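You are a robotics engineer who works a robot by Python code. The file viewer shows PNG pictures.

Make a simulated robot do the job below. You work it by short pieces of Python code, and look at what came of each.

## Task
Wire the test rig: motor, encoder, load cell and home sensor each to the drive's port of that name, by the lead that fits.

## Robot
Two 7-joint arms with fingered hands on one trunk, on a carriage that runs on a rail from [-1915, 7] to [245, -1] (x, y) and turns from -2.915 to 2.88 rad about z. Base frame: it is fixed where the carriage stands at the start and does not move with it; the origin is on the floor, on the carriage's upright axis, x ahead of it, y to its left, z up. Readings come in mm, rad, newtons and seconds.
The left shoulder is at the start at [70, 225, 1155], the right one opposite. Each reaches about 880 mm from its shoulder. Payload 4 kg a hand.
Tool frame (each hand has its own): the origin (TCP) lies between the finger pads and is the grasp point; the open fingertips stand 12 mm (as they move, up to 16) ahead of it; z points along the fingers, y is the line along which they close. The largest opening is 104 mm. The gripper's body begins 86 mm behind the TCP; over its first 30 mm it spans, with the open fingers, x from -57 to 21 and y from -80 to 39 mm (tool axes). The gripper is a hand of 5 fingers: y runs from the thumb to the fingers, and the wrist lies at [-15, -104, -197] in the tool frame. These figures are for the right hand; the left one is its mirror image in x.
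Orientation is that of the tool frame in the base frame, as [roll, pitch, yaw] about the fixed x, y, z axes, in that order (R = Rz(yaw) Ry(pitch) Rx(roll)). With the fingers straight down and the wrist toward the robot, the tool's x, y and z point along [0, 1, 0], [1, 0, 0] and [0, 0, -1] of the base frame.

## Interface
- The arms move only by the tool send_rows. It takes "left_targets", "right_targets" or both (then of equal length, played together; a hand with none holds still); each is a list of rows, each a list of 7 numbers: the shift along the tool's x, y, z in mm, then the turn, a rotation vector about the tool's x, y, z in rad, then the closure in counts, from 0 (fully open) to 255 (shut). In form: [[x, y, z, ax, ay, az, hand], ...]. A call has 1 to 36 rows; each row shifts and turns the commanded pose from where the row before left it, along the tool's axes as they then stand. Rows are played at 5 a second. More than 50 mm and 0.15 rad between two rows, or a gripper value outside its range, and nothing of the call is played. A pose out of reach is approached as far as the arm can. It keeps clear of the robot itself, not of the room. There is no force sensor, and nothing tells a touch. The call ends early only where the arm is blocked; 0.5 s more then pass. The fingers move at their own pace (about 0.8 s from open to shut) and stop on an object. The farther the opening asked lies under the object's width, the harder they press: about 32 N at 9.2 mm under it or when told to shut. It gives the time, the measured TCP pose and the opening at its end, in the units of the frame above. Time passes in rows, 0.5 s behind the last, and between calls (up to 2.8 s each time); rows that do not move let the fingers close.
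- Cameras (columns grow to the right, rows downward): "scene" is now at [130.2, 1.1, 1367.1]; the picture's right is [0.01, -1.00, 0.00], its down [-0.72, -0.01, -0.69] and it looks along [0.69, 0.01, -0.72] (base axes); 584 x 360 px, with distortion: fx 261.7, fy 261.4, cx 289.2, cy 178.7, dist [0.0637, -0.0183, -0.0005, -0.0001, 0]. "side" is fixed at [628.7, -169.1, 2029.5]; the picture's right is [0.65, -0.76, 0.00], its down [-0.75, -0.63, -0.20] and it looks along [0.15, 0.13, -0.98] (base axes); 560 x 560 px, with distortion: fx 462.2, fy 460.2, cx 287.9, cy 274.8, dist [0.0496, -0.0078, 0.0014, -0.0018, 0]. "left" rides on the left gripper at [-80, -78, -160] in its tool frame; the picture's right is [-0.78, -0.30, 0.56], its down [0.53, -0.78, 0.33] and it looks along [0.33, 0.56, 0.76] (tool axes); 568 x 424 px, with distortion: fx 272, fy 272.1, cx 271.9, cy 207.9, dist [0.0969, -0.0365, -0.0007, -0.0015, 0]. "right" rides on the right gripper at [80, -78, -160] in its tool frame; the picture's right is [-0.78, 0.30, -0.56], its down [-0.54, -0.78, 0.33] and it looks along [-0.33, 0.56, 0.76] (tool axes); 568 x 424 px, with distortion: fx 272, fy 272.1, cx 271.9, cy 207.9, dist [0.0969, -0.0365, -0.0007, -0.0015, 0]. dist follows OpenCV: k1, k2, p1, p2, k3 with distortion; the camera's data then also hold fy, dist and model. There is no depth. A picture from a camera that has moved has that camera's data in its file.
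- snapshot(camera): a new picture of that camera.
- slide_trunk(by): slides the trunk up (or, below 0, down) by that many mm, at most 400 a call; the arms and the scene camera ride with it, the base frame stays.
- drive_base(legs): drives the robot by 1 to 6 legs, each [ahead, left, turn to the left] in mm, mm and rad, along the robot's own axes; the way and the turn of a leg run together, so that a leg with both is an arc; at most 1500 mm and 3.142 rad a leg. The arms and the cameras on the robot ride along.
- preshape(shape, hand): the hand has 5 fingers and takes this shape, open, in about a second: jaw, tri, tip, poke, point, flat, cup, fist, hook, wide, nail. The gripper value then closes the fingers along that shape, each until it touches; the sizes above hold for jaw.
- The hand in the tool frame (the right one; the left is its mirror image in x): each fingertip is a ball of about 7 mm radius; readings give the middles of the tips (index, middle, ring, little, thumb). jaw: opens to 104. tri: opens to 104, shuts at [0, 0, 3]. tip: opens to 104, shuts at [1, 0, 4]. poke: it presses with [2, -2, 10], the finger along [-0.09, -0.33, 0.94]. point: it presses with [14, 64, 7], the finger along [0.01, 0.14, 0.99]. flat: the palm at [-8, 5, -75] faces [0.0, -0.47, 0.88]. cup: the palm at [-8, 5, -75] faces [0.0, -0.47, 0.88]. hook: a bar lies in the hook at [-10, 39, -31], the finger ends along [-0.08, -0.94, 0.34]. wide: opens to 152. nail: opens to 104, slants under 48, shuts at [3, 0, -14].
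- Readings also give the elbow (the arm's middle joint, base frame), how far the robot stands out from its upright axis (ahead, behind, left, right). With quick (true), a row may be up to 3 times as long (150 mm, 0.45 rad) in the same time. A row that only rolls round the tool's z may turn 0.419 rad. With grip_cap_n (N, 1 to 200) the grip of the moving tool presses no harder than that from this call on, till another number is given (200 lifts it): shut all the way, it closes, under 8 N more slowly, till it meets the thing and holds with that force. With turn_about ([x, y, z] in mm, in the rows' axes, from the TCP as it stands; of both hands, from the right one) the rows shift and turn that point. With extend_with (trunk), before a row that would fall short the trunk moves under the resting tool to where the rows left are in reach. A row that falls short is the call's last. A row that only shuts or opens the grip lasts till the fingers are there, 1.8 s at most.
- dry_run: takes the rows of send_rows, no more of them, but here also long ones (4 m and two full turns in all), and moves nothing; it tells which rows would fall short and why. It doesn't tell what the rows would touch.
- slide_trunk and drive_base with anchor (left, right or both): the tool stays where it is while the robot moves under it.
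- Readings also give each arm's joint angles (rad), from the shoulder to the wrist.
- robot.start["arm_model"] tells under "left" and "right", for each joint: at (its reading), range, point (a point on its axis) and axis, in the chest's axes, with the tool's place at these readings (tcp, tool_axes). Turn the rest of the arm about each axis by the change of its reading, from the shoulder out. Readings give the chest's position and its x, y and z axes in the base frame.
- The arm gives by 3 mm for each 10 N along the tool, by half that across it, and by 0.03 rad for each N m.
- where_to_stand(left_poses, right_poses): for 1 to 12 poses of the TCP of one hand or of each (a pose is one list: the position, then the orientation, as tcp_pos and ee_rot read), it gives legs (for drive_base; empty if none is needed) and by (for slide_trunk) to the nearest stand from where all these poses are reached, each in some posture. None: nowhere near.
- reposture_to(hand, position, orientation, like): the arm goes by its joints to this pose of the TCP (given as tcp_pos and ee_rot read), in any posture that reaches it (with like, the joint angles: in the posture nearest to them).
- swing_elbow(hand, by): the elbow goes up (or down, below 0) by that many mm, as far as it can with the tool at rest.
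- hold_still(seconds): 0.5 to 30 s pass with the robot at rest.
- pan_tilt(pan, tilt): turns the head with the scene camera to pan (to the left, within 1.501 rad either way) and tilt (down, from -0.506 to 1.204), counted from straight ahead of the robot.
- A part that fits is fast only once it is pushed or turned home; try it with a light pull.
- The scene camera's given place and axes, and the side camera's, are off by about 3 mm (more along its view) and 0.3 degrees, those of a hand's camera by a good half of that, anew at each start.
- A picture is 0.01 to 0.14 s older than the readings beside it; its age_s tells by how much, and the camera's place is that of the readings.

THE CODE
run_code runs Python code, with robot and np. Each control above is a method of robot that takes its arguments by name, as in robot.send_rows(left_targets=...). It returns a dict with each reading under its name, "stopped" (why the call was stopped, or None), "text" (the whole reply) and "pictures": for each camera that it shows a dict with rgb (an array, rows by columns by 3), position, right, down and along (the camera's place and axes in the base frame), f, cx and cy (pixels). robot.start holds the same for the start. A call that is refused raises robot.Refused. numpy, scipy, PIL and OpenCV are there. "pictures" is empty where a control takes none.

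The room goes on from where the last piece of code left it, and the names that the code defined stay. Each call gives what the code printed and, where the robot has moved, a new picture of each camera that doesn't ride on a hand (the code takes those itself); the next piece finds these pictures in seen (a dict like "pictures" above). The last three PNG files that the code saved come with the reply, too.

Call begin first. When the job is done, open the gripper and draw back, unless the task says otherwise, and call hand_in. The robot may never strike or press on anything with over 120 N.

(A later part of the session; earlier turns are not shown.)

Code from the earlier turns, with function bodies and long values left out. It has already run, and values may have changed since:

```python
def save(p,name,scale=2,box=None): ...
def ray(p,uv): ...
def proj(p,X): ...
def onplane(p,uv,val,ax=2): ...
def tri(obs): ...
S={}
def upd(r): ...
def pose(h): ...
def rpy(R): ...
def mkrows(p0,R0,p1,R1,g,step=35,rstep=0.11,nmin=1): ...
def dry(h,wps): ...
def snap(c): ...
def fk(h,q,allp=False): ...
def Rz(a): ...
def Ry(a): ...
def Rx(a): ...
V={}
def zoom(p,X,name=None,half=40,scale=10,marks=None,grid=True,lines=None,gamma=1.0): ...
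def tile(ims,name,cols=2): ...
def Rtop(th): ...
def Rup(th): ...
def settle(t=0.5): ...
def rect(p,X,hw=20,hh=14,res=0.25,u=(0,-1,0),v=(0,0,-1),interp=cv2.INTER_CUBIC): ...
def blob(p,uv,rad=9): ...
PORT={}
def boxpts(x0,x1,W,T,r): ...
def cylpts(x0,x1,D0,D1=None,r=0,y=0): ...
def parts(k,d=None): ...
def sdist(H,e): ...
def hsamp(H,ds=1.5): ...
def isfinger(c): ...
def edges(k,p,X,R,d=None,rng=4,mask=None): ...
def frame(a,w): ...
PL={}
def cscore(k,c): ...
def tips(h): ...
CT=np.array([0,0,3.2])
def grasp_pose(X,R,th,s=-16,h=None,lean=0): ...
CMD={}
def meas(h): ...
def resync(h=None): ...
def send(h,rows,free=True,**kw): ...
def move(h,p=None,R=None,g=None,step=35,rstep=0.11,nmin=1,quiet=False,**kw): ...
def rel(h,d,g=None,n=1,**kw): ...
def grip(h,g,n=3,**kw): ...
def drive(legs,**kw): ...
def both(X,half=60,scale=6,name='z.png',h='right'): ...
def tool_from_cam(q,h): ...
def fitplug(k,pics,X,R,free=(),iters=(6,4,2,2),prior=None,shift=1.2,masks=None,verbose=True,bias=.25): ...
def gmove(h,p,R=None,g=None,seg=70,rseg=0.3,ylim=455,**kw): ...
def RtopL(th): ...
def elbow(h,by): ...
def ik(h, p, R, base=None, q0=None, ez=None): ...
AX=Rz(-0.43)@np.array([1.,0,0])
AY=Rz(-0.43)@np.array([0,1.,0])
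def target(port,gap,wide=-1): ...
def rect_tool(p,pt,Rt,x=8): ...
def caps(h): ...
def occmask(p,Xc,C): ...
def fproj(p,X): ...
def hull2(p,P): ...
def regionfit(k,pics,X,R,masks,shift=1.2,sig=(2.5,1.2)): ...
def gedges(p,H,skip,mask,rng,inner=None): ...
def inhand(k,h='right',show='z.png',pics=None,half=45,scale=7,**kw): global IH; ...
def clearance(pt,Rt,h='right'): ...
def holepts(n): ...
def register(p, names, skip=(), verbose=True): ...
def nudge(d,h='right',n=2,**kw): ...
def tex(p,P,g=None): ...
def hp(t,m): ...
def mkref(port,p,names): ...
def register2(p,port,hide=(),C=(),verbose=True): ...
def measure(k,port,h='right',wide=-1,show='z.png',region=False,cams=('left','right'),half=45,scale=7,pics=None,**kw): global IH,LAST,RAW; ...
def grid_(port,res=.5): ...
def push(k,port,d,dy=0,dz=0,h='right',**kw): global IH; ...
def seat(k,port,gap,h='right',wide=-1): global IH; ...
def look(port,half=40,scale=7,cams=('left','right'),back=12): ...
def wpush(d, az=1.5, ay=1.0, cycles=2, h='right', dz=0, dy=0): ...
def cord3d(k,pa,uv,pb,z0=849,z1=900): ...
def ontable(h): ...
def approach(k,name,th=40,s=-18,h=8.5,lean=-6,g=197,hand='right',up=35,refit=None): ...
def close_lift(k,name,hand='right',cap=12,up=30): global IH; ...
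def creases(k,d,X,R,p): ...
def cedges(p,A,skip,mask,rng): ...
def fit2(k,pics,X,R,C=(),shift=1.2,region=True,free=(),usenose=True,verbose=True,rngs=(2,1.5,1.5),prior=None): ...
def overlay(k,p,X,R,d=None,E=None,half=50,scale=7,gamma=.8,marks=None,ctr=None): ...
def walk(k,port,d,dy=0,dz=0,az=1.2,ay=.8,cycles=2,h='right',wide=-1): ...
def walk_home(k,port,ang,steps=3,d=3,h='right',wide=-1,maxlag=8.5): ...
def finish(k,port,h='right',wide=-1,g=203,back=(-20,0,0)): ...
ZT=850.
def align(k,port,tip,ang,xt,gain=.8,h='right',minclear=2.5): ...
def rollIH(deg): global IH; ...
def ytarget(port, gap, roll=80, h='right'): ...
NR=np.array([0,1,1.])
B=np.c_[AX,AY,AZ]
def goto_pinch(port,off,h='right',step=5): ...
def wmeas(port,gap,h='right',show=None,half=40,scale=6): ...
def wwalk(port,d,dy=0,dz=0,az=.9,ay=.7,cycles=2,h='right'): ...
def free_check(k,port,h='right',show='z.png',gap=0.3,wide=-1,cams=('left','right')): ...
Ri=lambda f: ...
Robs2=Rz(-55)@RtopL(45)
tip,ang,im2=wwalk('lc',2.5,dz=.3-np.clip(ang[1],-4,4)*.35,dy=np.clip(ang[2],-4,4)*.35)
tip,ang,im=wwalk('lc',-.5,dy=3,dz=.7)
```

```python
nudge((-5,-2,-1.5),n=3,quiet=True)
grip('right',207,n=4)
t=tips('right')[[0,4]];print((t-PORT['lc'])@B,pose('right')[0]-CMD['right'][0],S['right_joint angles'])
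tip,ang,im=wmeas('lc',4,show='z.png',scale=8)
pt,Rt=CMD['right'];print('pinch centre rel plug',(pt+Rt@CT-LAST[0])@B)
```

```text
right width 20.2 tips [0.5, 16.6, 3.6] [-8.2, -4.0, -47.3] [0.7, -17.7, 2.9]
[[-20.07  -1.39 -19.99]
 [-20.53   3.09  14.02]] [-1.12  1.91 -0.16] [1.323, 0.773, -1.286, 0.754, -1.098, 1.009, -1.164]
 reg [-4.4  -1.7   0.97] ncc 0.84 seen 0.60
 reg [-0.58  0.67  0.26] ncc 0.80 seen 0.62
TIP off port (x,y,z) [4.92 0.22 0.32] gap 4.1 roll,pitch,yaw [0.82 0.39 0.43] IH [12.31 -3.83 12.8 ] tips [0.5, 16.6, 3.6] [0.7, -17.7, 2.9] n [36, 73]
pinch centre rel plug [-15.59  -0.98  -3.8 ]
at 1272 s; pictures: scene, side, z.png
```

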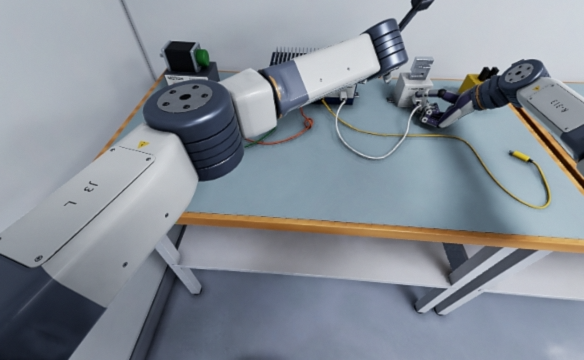

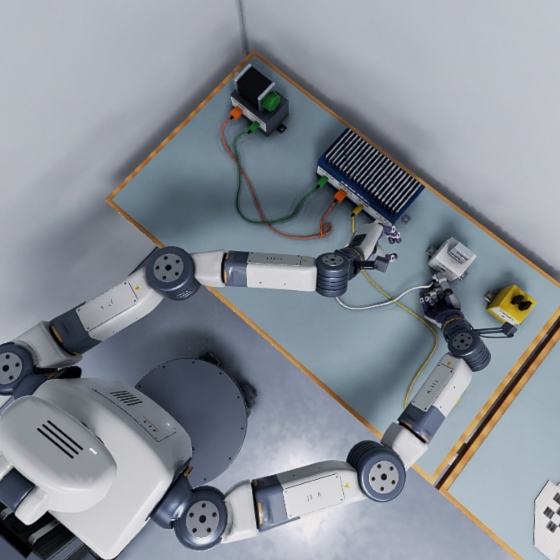

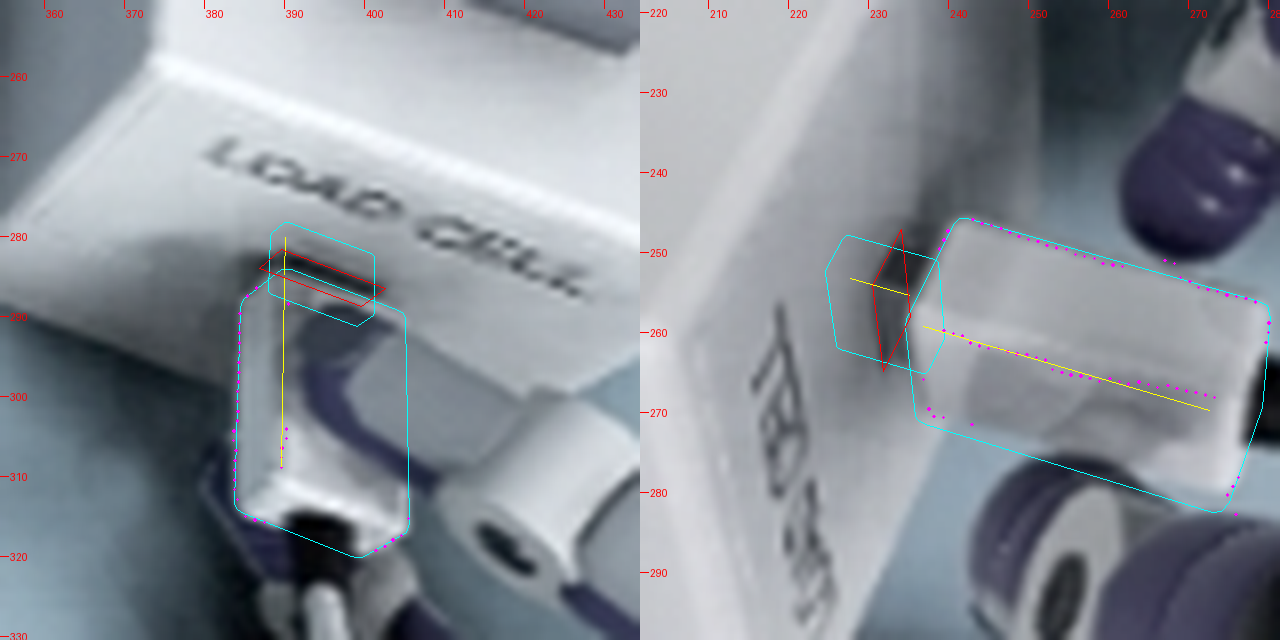

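```python
nudge((-4,.8,1.0),n=3,quiet=True)
grip('right',255,n=4,grip_cap_n=13)
tip,ang,im0=wmeas('lc',4)
tip,ang,im=wwalk('lc',6,dz=.8-np.clip(ang[1],-4,4)*.3,dy=.8+np.clip(ang[2],-4,4)*.3)
tile(im0+im,'z.png',4)
```

```text
right width 8.6 tips [3.6, 10.0, 4.7] [-7.2, -2.7, -56.3] [0.5, -10.9, 2.9]
 reg [-4.37 -1.72  0.95] ncc 0.83 seen 0.67
 reg [-1.41  0.03 -1.06] ncc 0.84 seen 0.62
TIP off port (x,y,z) [5.01 0.26 0.05] gap 4.0 roll,pitch,yaw [-1.36 -1.01  2.37] IH [16.09 -2.17 14.57] tips [3.6, 10.0, 4.7] [1.3, -11.3, 2.6] n [37, 48]
lag [-4.25  0.68 -1.36] [0.8, 9.9, 4.2] [1.3, -11.3, 2.6]
 reg [-3.94 -0.85  0.5 ] ncc 0.83 seen 0.58
 reg [-1.74  0.53 -0.29] ncc 0.82 seen 0.54
TIP off port (x,y,z) [6.83 0.3  0.05] gap 2.2 roll,pitch,yaw [-0.49  0.98 -0.47] IH [13.25 -1.26 11.35] tips [0.8, 9.9, 4.2] [1.3, -11.3, 2.6] n [37, 51]
at 1279 s; pictures: scene, side, z.png
```

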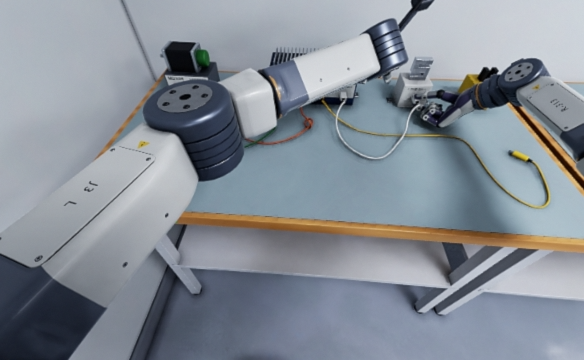

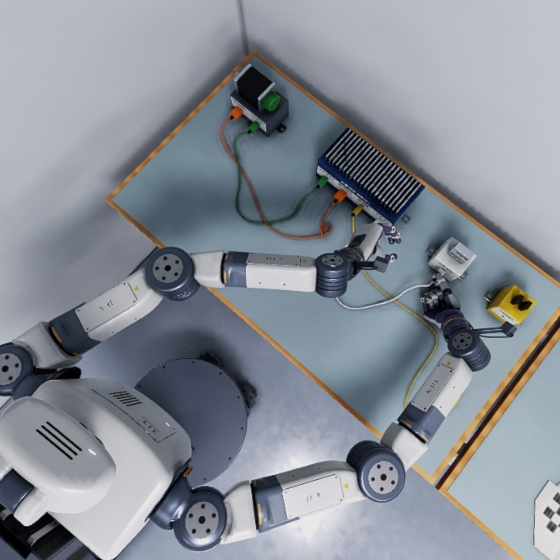

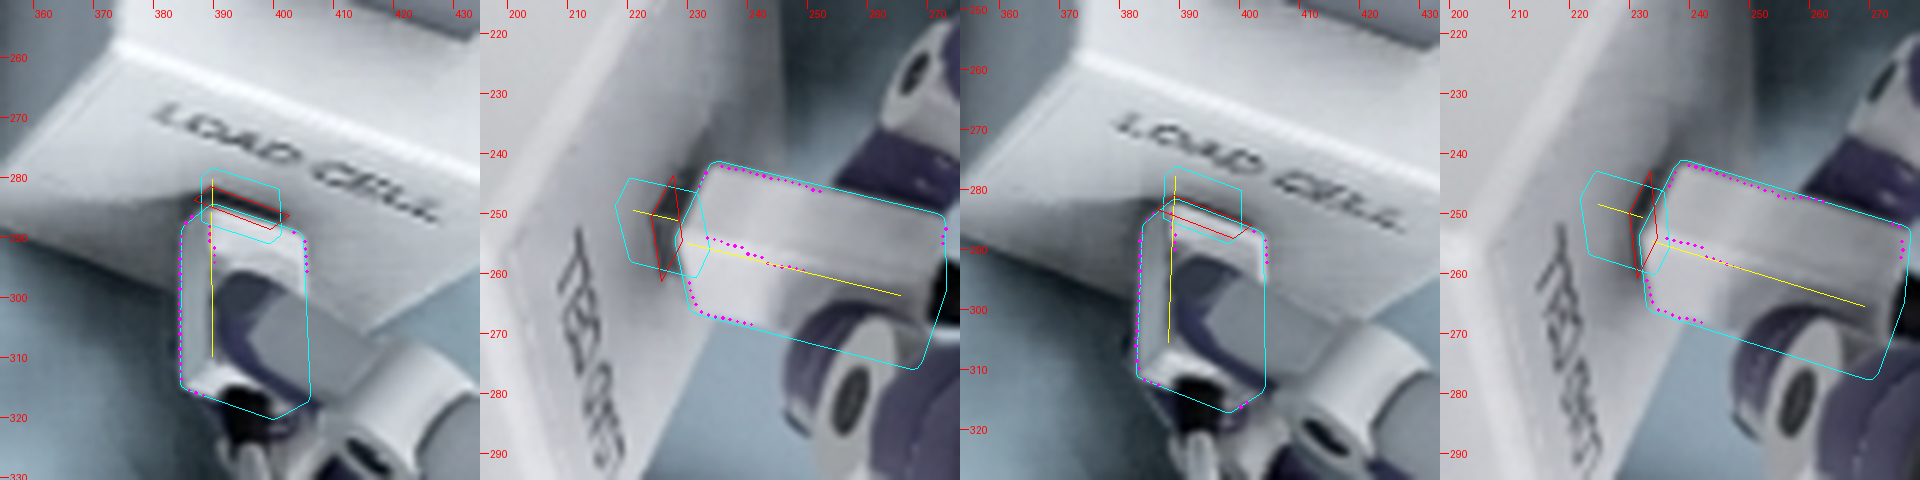

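```python
grip('right',255,n=3,grip_cap_n=15)
tip,ang,im=wwalk('lc',2.8,dz=.1,dy=.3)
ims=im
if -(LAST[0]-PORT['lc'])@AX>.45:
    tip,ang,im=wwalk('lc',2,dz=.2-np.clip(ang[1],-4,4)*.3,dy=.2+np.clip(ang[2],-4,4)*.3);ims=ims+im
tile(ims,'z.png',4)
```

```text
right width 8.5 tips [2.1, 10.7, 3.8] [-7.8, -1.5, -59.4] [0.5, -9.7, 2.7]
lag [-3.84 -0.6  -1.06] [2.1, 10.7, 3.8] [0.5, -9.7, 2.7]
 reg [-3.92 -0.87  0.49] ncc 0.82 seen 0.56
 reg [-1.54 -0.05 -2.03] ncc 0.80 seen 0.53
TIP off port (x,y,z) [8.6  0.16 0.2 ] gap 0.4 roll,pitch,yaw [ 1.35  0.14 -0.33] IH [12.69 -1.12 10.38] tips [2.1, 10.7, 3.8] [0.5, -9.7, 2.7] n [34, 43]
at 1283 s; pictures: scene, side, z.png
```

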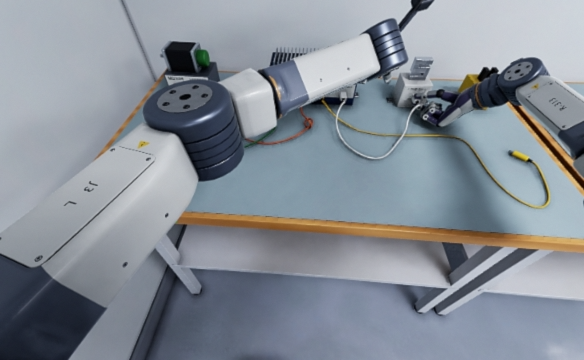

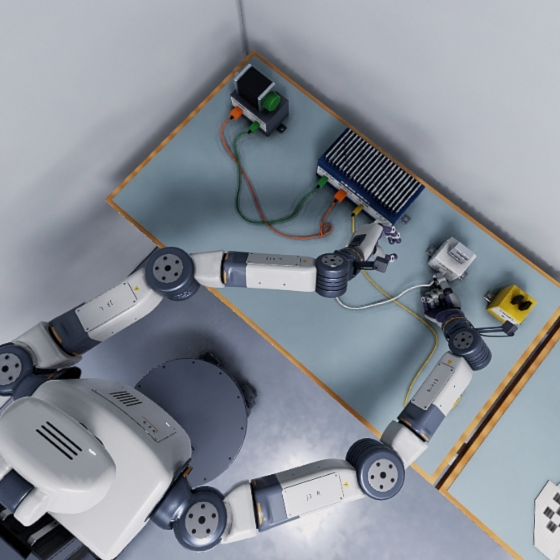

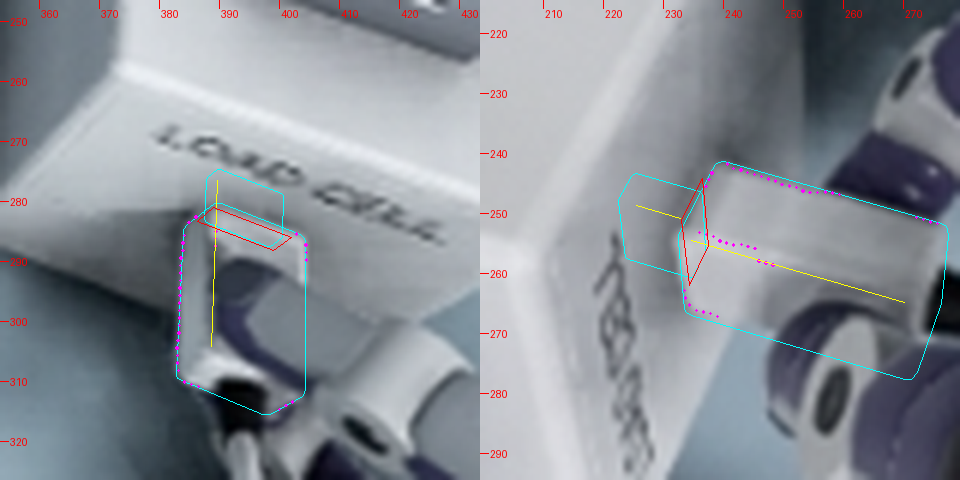

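```python
wpush(1,az=.6,ay=.5,cycles=1,dy=.3)
ims=finish('w','lc',back=(-10,-13,1),g=207);tile(ims,'z.png',4)
nudge((-3,-15,10),n=3,quiet=True);nudge((-25,-10,25),n=3,quiet=True)
settle();V['l']=snap('left');save(V['l'],'a.png',2)
```

```text
lag [-4.64 -0.89 -1.06] [2.1, 10.7, 3.8] [1.5, -9.7, 3.1]
lag [-7.04 -0.49 -0.26] [2.1, 10.7, 3.8] [0.9, -10.0, 2.6]
right width 8.0 tips [0.2, 10.8, 4.1] [-7.5, -3.4, -56.7] [1.9, -11.7, 2.8]
right at [1042.6 -304.8  892.1] err [-1.5  -0.21  0.62] rot err 0.002 w 7.7 elbow [591.3, -432.2, 1034.3]
right width 19.4 tips [0.0, 16.9, 3.6] [-9.0, -3.8, -48.5] [1.2, -17.0, 2.2]
 reg [-4.63 -1.34  0.7 ] ncc 0.86 seen 0.71
 reg [-2.96  0.35 -1.18] ncc 0.83 seen 0.65
lc free gap 0.25 off [0.  0.1] ang [0.38 0.16 0.06]
at 1296 s; pictures: scene, side, z.png, a.png
```

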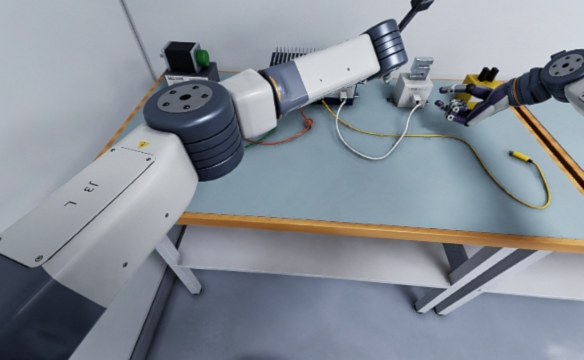

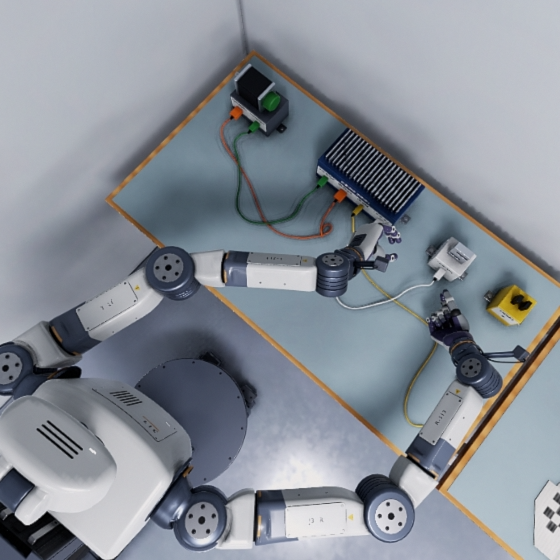

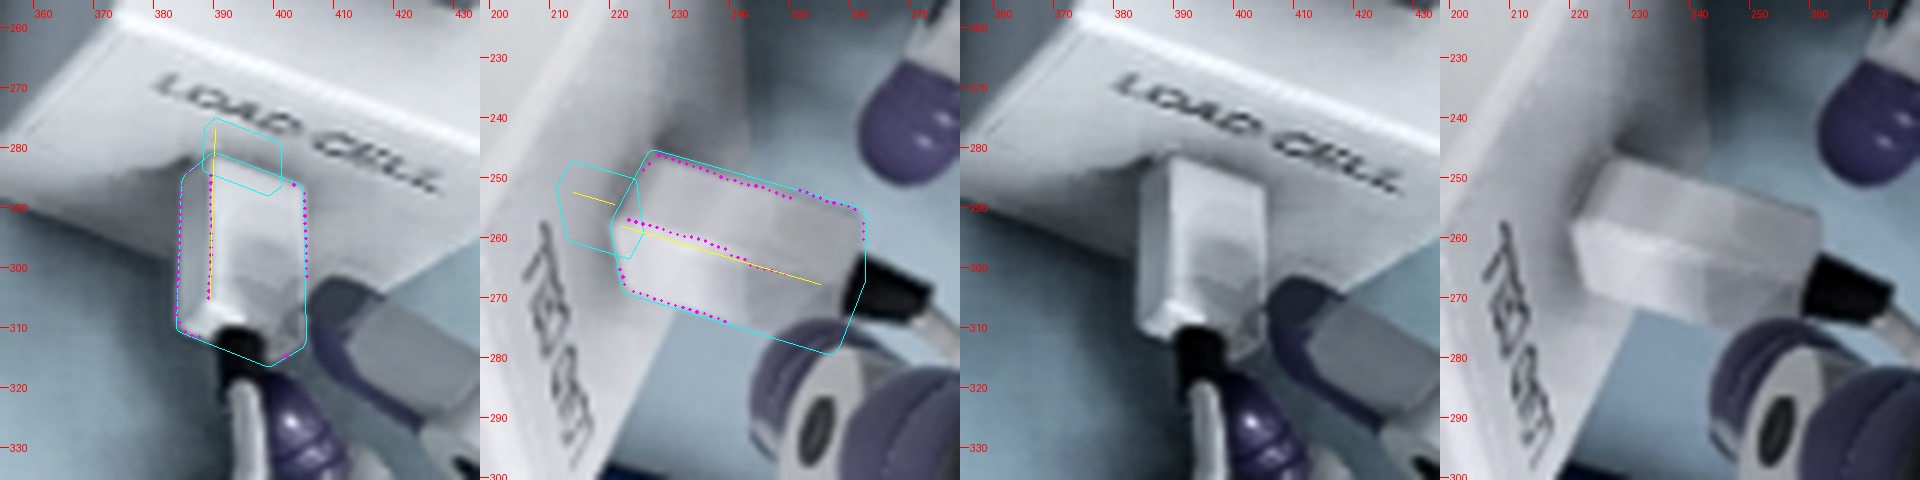

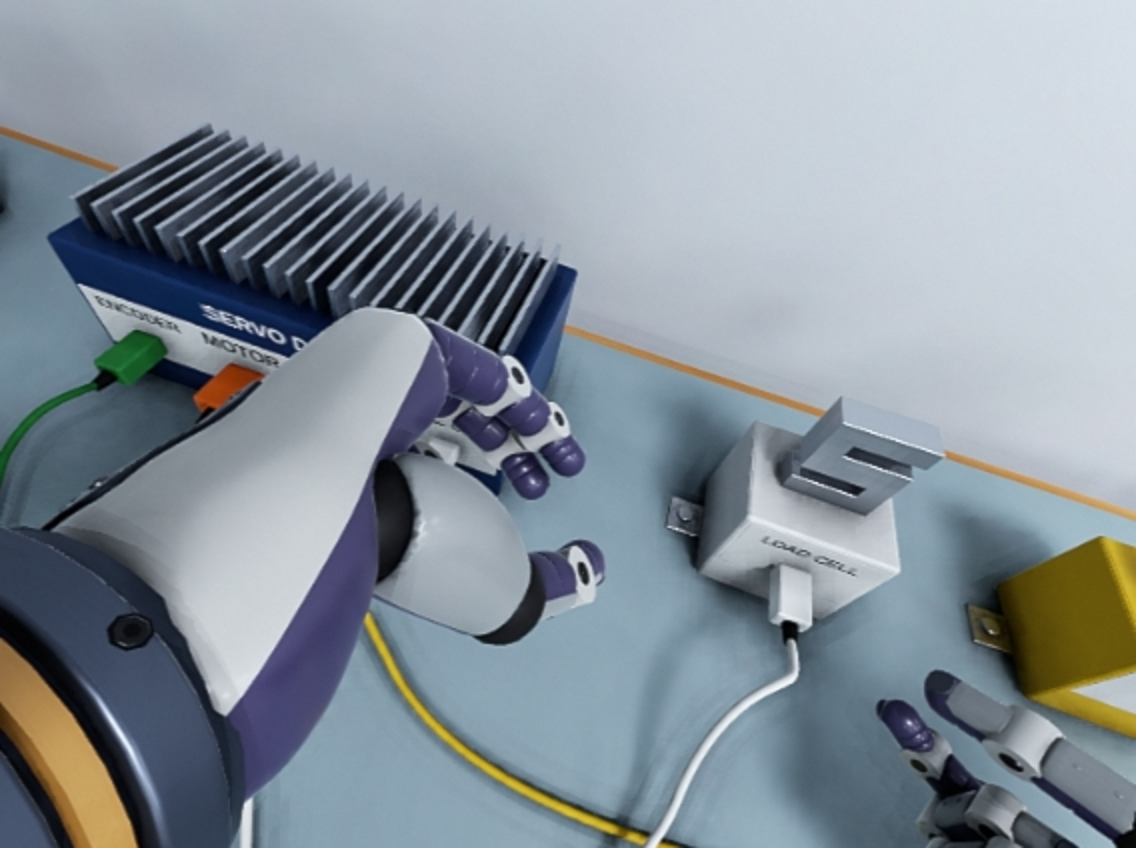

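```python
c=PORT['hs']+AX*(-20+12)
print(S['left_joint angles'],S['right_joint angles'])
for roll in (0,25,50):
    Rt=Rx(roll)@Rtop(35);pt=c-Rt@CT
    for hd in (-20,-10,0,10):
        a=ik('right',pt,Rt,base=(243,hd,1080),q0=[1.5,.7,-1.6,1.1,-2.,1.5,-.6],ez=1080)
        print('R roll',roll,hd,'err %.1f'%a[1],a[0].round(2),a[2].round(0))
for roll in (80,60):
    Rt=Rx(-roll)@RtopL(35);pt=c-Rt@CT
    for hd in (-40,-50,-60):
        a=ik('left',pt,Rt,base=(243,hd,1120),q0=[1.2,.2,-1.2,1.,1.5,-.8,.3],ez=1050)
        b=ik('right',np.array([900,-560,1020.]),Rz(10)@Rtop(45),base=(243,hd,1120),q0=[1.3,.3,-1.0,1.,0,1.5,-2],ez=1080)
        print('L roll',roll,hd,'err %.1f'%a[1],a[0].round(2),a[2].round(0),'Robs err %.1f'%b[1],b[0].round(2),b[2].round(0))
```

```text
[1.564, -0.29, -1.485, 0.721, 0.714, -0.997, 2.056] [1.36, 0.962, -1.314, 0.977, -1.082, 1.028, -1.089]
R roll 0 -20 err 41.9 [ 1.49 -0.07 -1.39  0.12 -2.49  0.83 -1.23] [ 564. -308. 1056.]
R roll 0 -10 err 10.2 [ 1.52  0.11 -1.68  0.12 -2.17  0.91 -1.26] [ 605. -309. 1062.]
R roll 0 0 err 0.0 [ 1.58  0.56 -1.77  0.66 -2.22  1.08 -1.01] [ 611. -389. 1080.]
R roll 0 10 err 0.0 [ 1.58  0.92 -1.72  0.95 -2.32  1.17 -0.93] [ 615. -425. 1080.]
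R roll 25 -20 err 54.4 [ 1.52  0.01 -1.29  0.12 -2.08  0.86 -1.39] [ 557. -337. 1067.]
R roll 25 -10 err 24.5 [ 1.54  0.21 -1.44  0.12 -1.88  0.95 -1.44] [ 596. -342. 1073.]
R roll 25 0 err 0.0 [ 1.57  0.5  -1.6   0.29 -1.74  1.04 -1.4 ] [ 621. -369. 1079.]
R roll 25 10 err 0.0 [ 1.57  0.94 -1.58  0.74 -1.86  1.08 -1.19] [ 611. -430. 1080.]
R roll 50 -20 err 72.9 [ 1.52  0.1  -1.39  0.12 -1.51  0.9  -1.47] [ 547. -364. 1065.]
R roll 50 -10 err 45.0 [ 1.52  0.3  -1.32  0.12 -1.54  1.01 -1.53] [ 584. -372. 1069.]
R roll 50 0 err 21.4 [ 1.52  0.51 -1.11  0.12 -1.71  1.12 -1.59] [ 618. -377. 1073.]
R roll 50 10 err 2.8 [ 1.52  0.74 -1.09  0.12 -1.69  1.21 -1.65] [ 648. -376. 1076.]
L roll 80 -40 err 25.9 [ 1.45 -0.03 -2.19  0.12  2.22 -0.54  2.93] [ 682. -108. 1067.] Robs err 0.0 [ 1.42 -0.04 -0.88  0.62 -2.71  0.96 -1.55] [ 429. -412. 1081.]
L roll 80 -50 err 3.8 [ 1.58  0.24 -2.55  0.4   2.53 -0.47  2.98] [ 727. -120. 1108.] Robs err 17.0 [ 1.6  -0.38 -1.54  0.12 -1.97  0.64 -1.64] [ 425. -341. 1130.]
L roll 80 -60 err 19.1 [ 1.72  0.58 -2.55  0.74  2.44 -0.36  2.98] [ 771. -110. 1148.] Robs err 58.9 [ 1.58 -0.38 -1.57  0.41 -2.15  0.58 -1.4 ] [ 363. -367. 1121.]
L roll 60 -40 err 50.1 [ 1.5  -0.09 -2.55  0.12  2.31 -0.75  2.98] [ 673. -119. 1081.] Robs err 0.0 [ 1.42 -0.04 -0.88  0.62 -2.71  0.96 -1.55] [ 429. -412. 1081.]
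L roll 60 -50 err 17.8 [ 1.51  0.11 -2.35  0.12  2.13 -0.85  2.98] [ 695. -154. 1086.] Robs err 17.0 [ 1.6  -0.38 -1.54  0.12 -1.97  0.64 -1.64] [ 425. -341. 1130.]
L roll 60 -60 err 0.1 [ 1.23  0.38 -0.4   0.53  0.29 -1.21  2.98] [ 728. -155. 1030.] Robs err 58.9 [ 1.58 -0.38 -1.57  0.41 -2.15  0.58 -1.4 ] [ 363. -367. 1121.]
at 1296 s; pictures: none, as the robot has not moved
```

```python
gmove('left',[990,-100,1060],Robs2)
gmove('right',[900,-440,990],Rz(30)@Rx(30)@Rtop(30),rseg=.2,g=203)
gmove('right',[830,-545,915],Rz(45)@Rtop(30),rseg=.2)
settle();V['y4']=snap('right')
gmove('right',[835,-510,900],Rz(45)@Rx(-14)@Rtop(30),rseg=.2)
settle();V['y5']=snap('right')
tile([zoom(V[k],[872,-508,857],half=45,scale=7) for k in('y4','y5')],'z.png')
```

```text
left at [ 990.9  -99.9 1059.3] err [ 0.9  0.1 -0.7] rot err 0.004 w 22.2 elbow [639.1, 220.6, 1142.2]
right at [ 900.3 -441.1  991.2] err [ 0.3 -1.1  1.2] rot err 0.003 w 20.0 elbow [488.5, -519.2, 1113.4]
right at [ 831.  -546.6  913.9] err [ 1.  -1.6 -1.1] rot err 0.006 w 20.0 elbow [358.0, -560.2, 1101.2]
right at [ 835.2 -509.8  899.3] err [ 0.2  0.2 -0.7] rot err 0.003 w 20.0 elbow [349.9, -562.7, 1100.1]
at 1308 s; pictures: scene, side, z.png
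```

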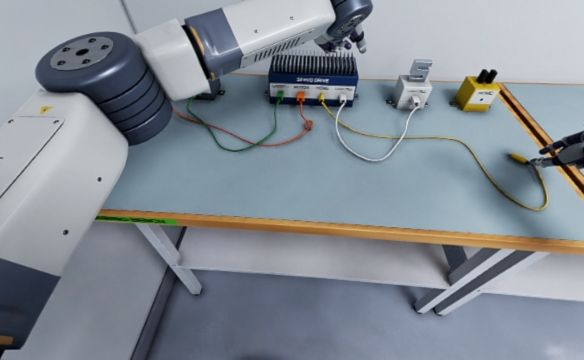

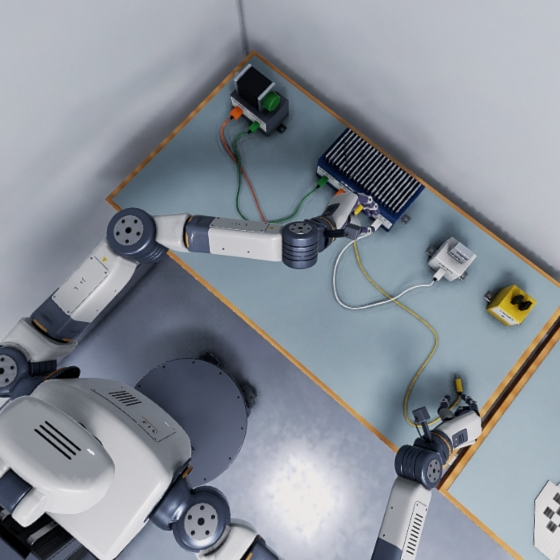

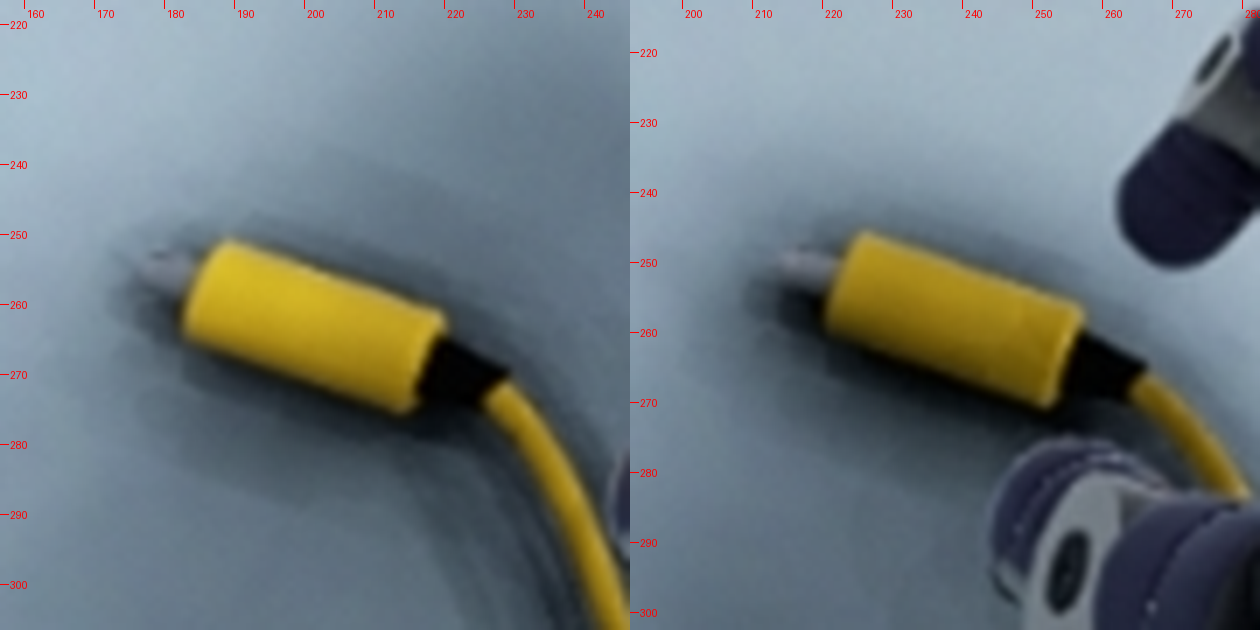

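```python
a=onplane(V['y4'],(185.5,257.5),ZT+6.5);b=onplane(V['y4'],(217,268),ZT+6.5);R=frame((a-b)/np.linalg.norm(a-b),np.array([0,0,1.]))
X,R,d,pp,E=fit2('y',[V['y4'],V['y5']],a,R,caps('right'),prior=ontable(6.5));PL['yA']=(X,R)
im=approach('y','yA',th=35,s=-20,h=7.5,lean=1,g=205)
grip('right',255,n=4,grip_cap_n=12)
pt,Rt=CMD['right'];IH=(Rt.T@(X-pt)+[0,0,1.5],Rt.T@R)
rel('right',(0,0,30),step=8)
settle();X,R,pp,ims=inhand('y',pics=[snap('right')],show=None,prior=lambda X,R:np.r_[((tips('right')[[0,4]].mean(0)-X)@R[:,2])/.7]);print(S['right_width'])
tile([im]+ims,'z.png')
```

```text
y X [ 882.15 -497.9   856.86] axis [ 0.73  0.69 -0.01] wide [-0.01  0.03  1.  ] {} n [[45, 8], [56, 9]] bias [-0.17 -0.04] sh [0.26 0.44]
right at [ 865.8 -512.3  894.3] err [-0.5   0.62 -0.82] rot err 0.006 w 19.3 elbow [389.4, -556.4, 1092.0]
[1.384, 1.518, -1.52, 1.614, -1.979, 0.651, -1.738]
right at [ 865.8 -512.7  866.6] err [-0.5   0.22 -1.52] rot err 0.006 w 19.3 elbow [395.0, -556.1, 1088.8]
right at [ 867.1 -512.5  861.9] err [0.8  0.42 1.78] rot err 0.008 w 19.3 elbow [392.7, -553.8, 1087.9]
tips in plug frame [[-18.9    0.99  17.16]
 [-19.91   3.47 -18.27]] heights [ 8.56 10.15]
right width 7.7 tips [2.4, 10.0, 4.9] [-9.0, -3.5, -52.8] [1.1, -12.6, 3.5]
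right at [ 865.1 -512.9  893. ] err [-1.2   0.02  2.88] rot err 0.005 w 7.7 elbow [386.1, -555.7, 1093.0]
y X [ 880.7  -494.31  881.89] axis [0.65 0.75 0.11] wide [-0.06 -0.1   0.99] {} n [[39, 16]] bias [0.15] sh [0.43]
in hand [14.09 -3.31 20.7 ] axis [ 0.87 -0.1   0.48] wide [ 0.48  0.01 -0.88] tips [0.7, 10.7, 4.8] [0.3, -11.8, 3.1]
7.7
at 1315 s; pictures: scene, side, z.png
```

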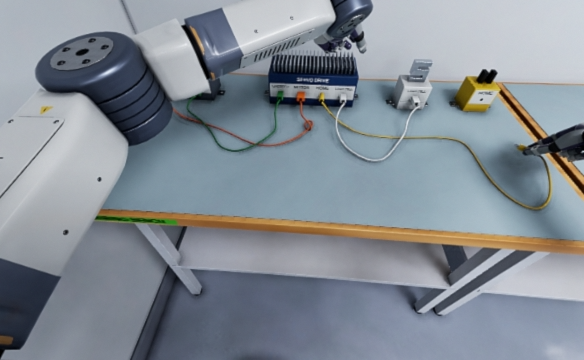

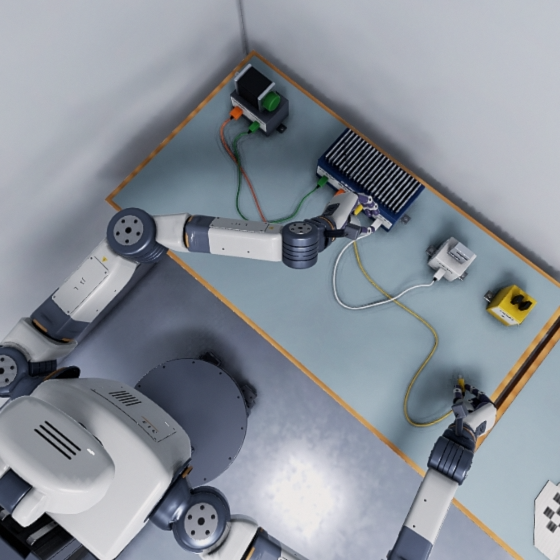

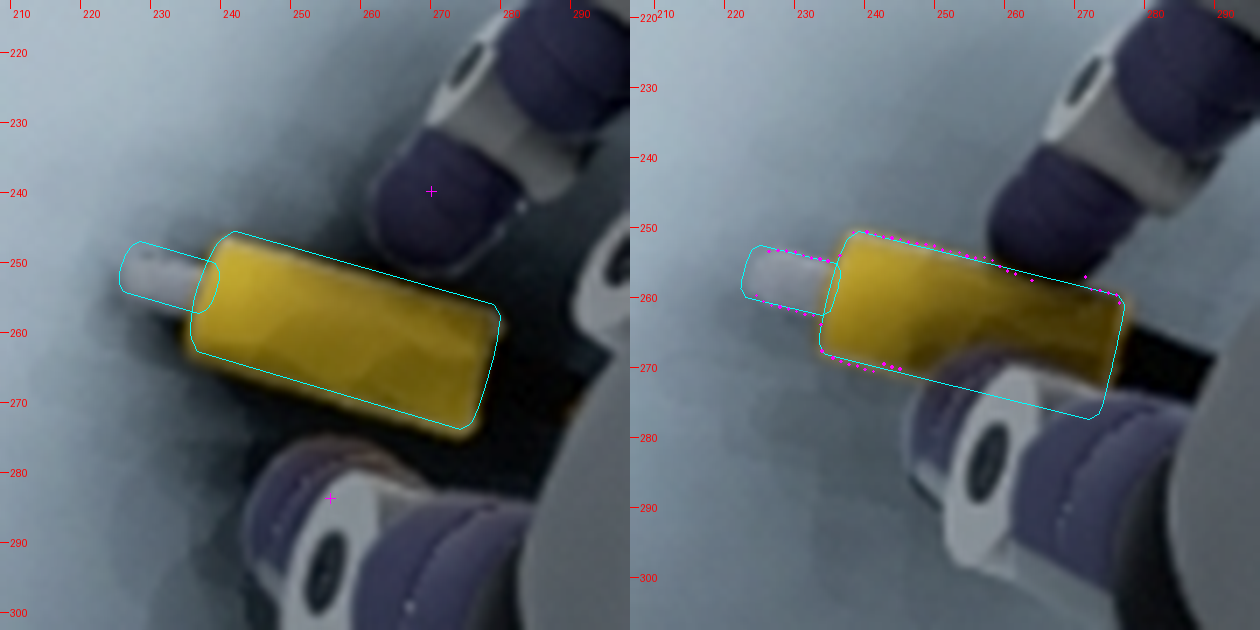

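```python
IH=(np.array([13.5,-3.9,18.5]),frame(np.array([.81,-.04,.585]),np.array([.585,0,-.81])))
pt,Rt=ytarget('hs',45,26);print(pt,clearance(pt,Rt),ik('right',ytarget('hs',-10,26)[0],Rt,ez=1080))
gmove('right',[930,-500,920],Rz(25)@Rx(12)@Rtop(35),rseg=.2,step=20)
gmove('right',pt+[0,0,10],Rt,rseg=.15,step=15);print(S['right_joint angles'],S['right_width'])
Mc=np.array([[-.78,-.3,.56],[.53,-.78,.33],[.33,.56,.76]]);res=[]
for yaw in (-60,-75,-90):
  for th in (45,60,75):
    for x in (980,1020):
      for y in (-260,-230,-200):
        for z in (1000,1040):
            Rl=Rz(yaw)@RtopL(th);p=np.array([x,y,z],float);cam=p+Rl@np.array([-80,-78,-160.]);d=Mc@Rl.T@(PORT['hs']-AX*15-cam);uv=272*d[:2]/d[2]+[272,208]
            if not(335<uv[0]<530 and 60<uv[1]<380): continue
            b=ik('left',p,Rl,ez=1080)
            if b[1]<.5 and b[0][1]>-.36 and b[0][3]>.35: res.append((d[2],yaw,th,x,y,z,uv.round(0),cam.round(0),b[2].round(0)))
for r in sorted(res,key=lambda r:r[0])[:8]: print(r)
```

```text
[ 998.61 -489.63  897.55] 42.11141776610452 (array([ 1.49,  0.7 , -1.39,  0.55, -1.98,  1.1 , -1.23]), np.float64(0.0009789262007794104), array([ 613.84, -406.55, 1080.12]), array([ 930.45, -457.03, 1081.36]))
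right at [ 930.8 -500.1  918.5] err [ 0.8 -0.1 -1.5] rot err 0.004 w 7.6 elbow [467.1, -531.3, 1086.1]
right at [ 999.7 -489.6  906.8] err [ 1.09  0.03 -0.75] rot err 0.005 w 7.6 elbow [556.5, -473.1, 1082.3]
[1.487, 0.962, -1.424, 1.018, -2.007, 1.19, -1.012] 7.6
(np.float64(314.7471126342667), -60, 45, 980, -200, 1000, array([512., 314.]), array([ 884., -190., 1170.]), array([ 626.,  132., 1080.]))
(np.float64(327.42044323644245), -60, 60, 1020, -200, 1000, array([459., 372.]), array([ 903., -154., 1149.]), array([ 629.,  143., 1080.]))
(np.float64(345.5769682940002), -60, 45, 980, -200, 1040, array([486., 324.]), array([ 884., -190., 1210.]), array([ 622.,  118., 1080.]))
(np.float64(352.2698241674703), -60, 60, 980, -230, 1000, array([430., 330.]), array([ 863., -184., 1149.]), array([ 629.,  143., 1080.]))
(np.float64(354.05197856639705), -60, 60, 1020, -200, 1040, array([432., 379.]), array([ 903., -154., 1189.]), array([ 627.,  138., 1080.]))
(np.float64(356.0723667628434), -75, 45, 980, -230, 1000, array([453., 254.]), array([ 890., -196., 1170.]), array([ 621.,  117., 1080.]))
(np.float64(356.6829984187373), -60, 60, 980, -200, 1000, array([449., 338.]), array([ 863., -154., 1149.]), array([ 636.,  177., 1080.]))
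(np.float64(360.5350706595307), -75, 45, 980, -200, 1000, array([473., 255.]), array([ 890., -166., 1170.]), array([ 632.,  157., 1080.]))
at 1321 s; pictures: scene, side
```

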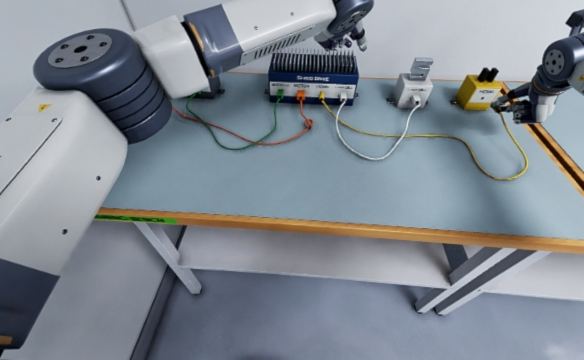

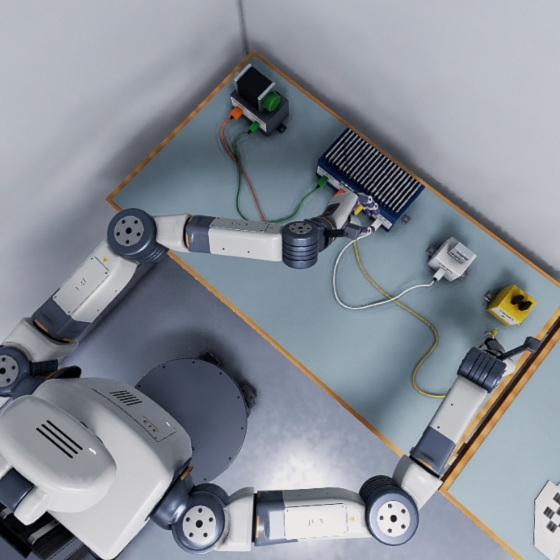

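```python
gmove('left',[980,-200,1000],Rz(-64)@RtopL(45),rseg=.2)
gmove('left',[980,-205,965],None)
pt,Rt=ytarget('hs',26,26)
gmove('right',pt+[0,0,0],Rt,step=6,free=False)
IH=(IH[0],Rt.T@frame(AX,-AY))
tip,ang,ims=measure('y','hs',half=35,scale=9,region=True);save(RAW[0],'a.png',2)
```

```text
left at [ 980.2 -198.4 1001.2] err [0.2 1.6 1.2] rot err 0.003 w 22.2 elbow [628.6, 146.0, 1105.5]
left at [ 978.8 -203.3  966.1] err [-1.2  1.7  1.1] rot err 0.002 w 22.2 elbow [627.8, 145.1, 1086.4]
right at [1016.6 -489.1  897. ] err [-1.01  0.67 -0.55] rot err 0.005 w 8.2 elbow [573.9, -459.1, 1073.5]
 reg [-4.28 -3.19  1.08] ncc 0.92 seen 0.95
 reg [-2.36 -1.27 -0.21] ncc 0.94 seen 1.00
TIP off port (x,y,z) [-18.63  -2.6    1.31] gap 28.1 roll,pitch,yaw [ 0.95  1.19 -1.86] IH [13.21 -2.41 15.37] tips [0.7, 10.7, 4.8] [0.4, -11.9, 2.5] n [24, 45]
at 1325 s; pictures: scene, side, z.png, a.png
```

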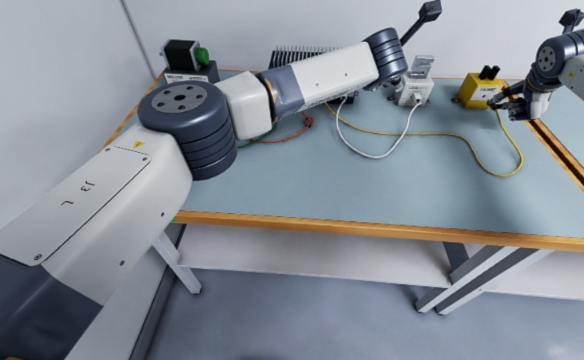

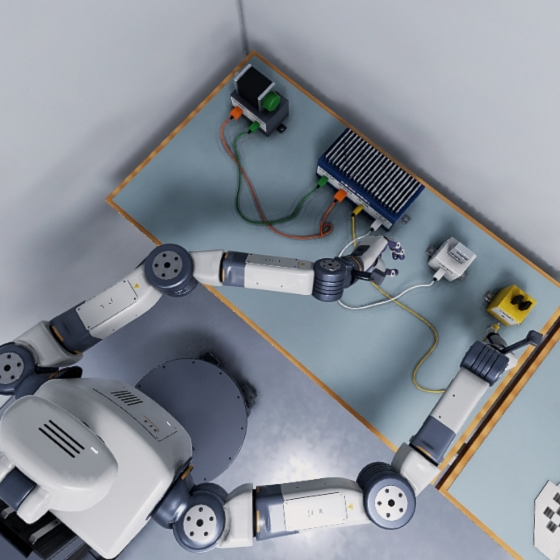

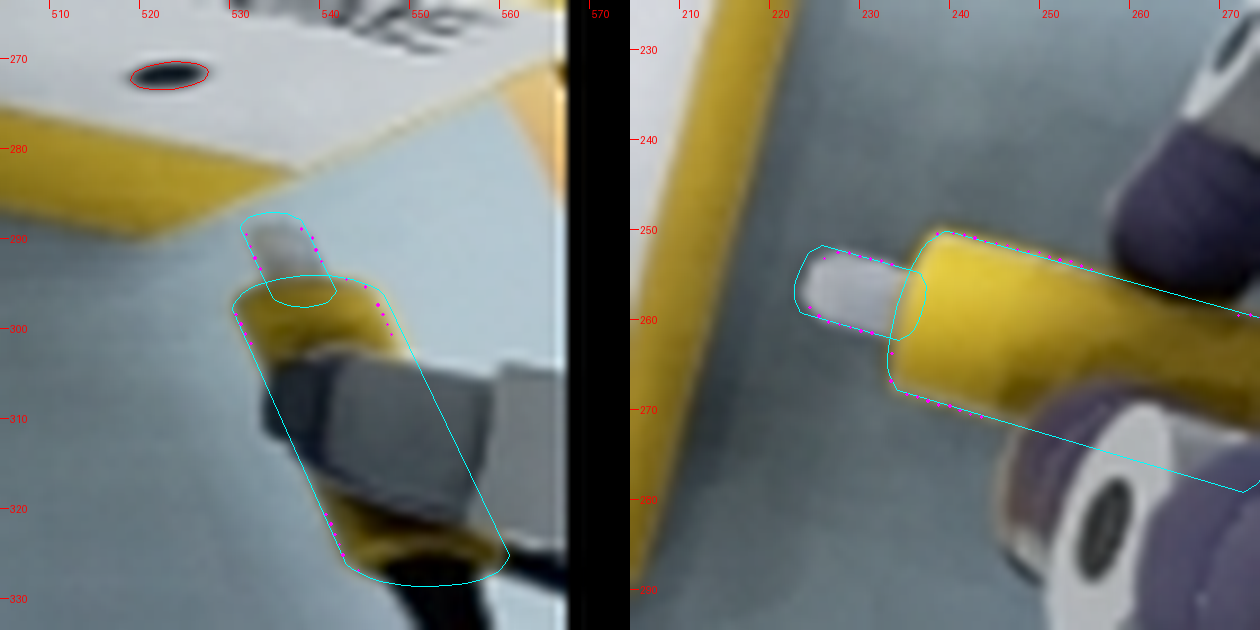

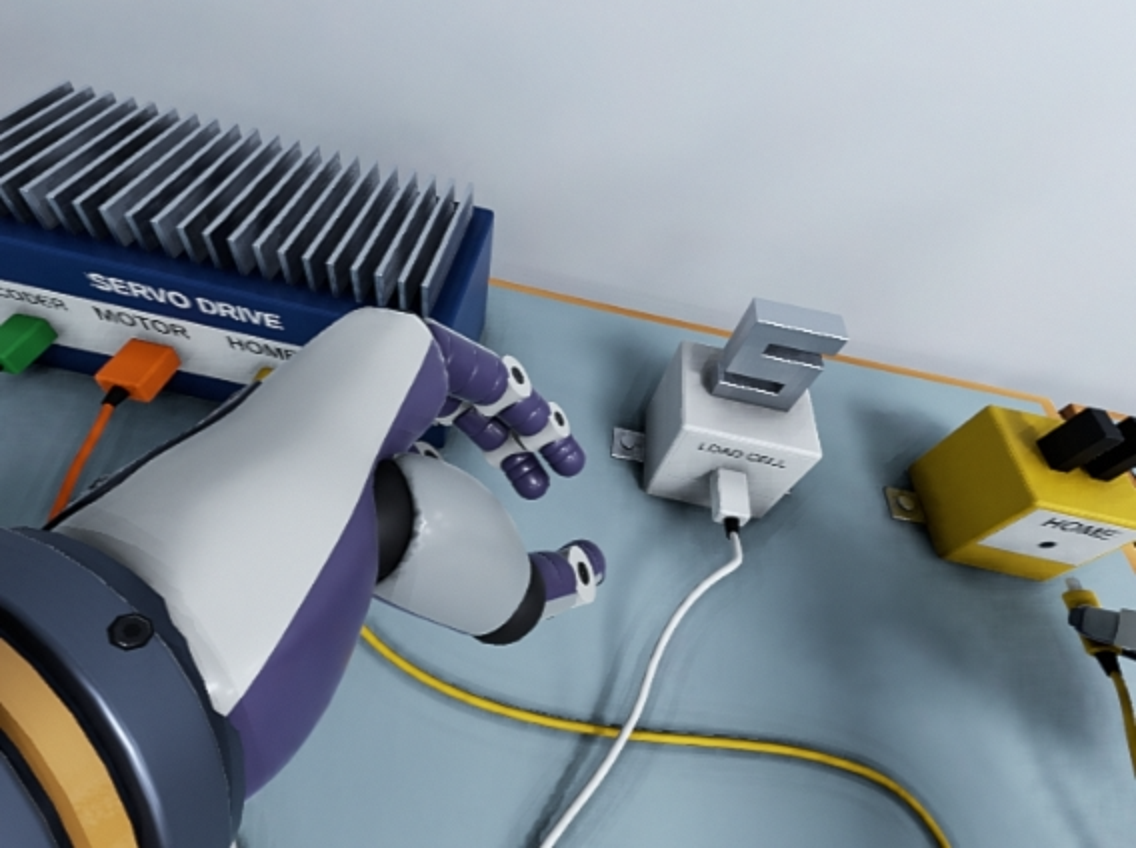

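```python
align('y','hs',tip,ang*NR,-7,gain=.6)
tip,ang,ims=measure('y','hs',half=35,scale=9,region=False)
align('y','hs',tip,ang*NR,-3,gain=.5)
tip,ang,ims2=measure('y','hs',half=35,scale=9,region=False)
tile(ims+ims2,'z.png')
```

```text
clear 39.7
 reg [-4.31 -3.18  1.11] ncc 0.90 seen 0.90
 reg [-1.02 -3.27 -0.28] ncc 0.88 seen 1.00
TIP off port (x,y,z) [-6.64 -0.21 -0.97] gap 16.1 roll,pitch,yaw [ 1.35  1.96 -0.74] IH [13.18 -1.92 16.04] tips [0.7, 10.7, 4.8] [0.4, -11.9, 2.5] n [22, 48]
clear 39.1
 reg [-4.24 -3.14  1.1 ] ncc 0.79 seen 0.83
 reg [-0.2  -1.8  -0.17] ncc 0.91 seen 0.95
TIP off port (x,y,z) [-2.77  1.24  0.96] gap 12.3 roll,pitch,yaw [ 1.02 -0.04 -0.31] IH [13.46 -3.37 16.04] tips [0.7, 10.7, 4.8] [0.4, -11.9, 2.5] n [23, 50]
at 1328 s; pictures: scene, side, z.png
```

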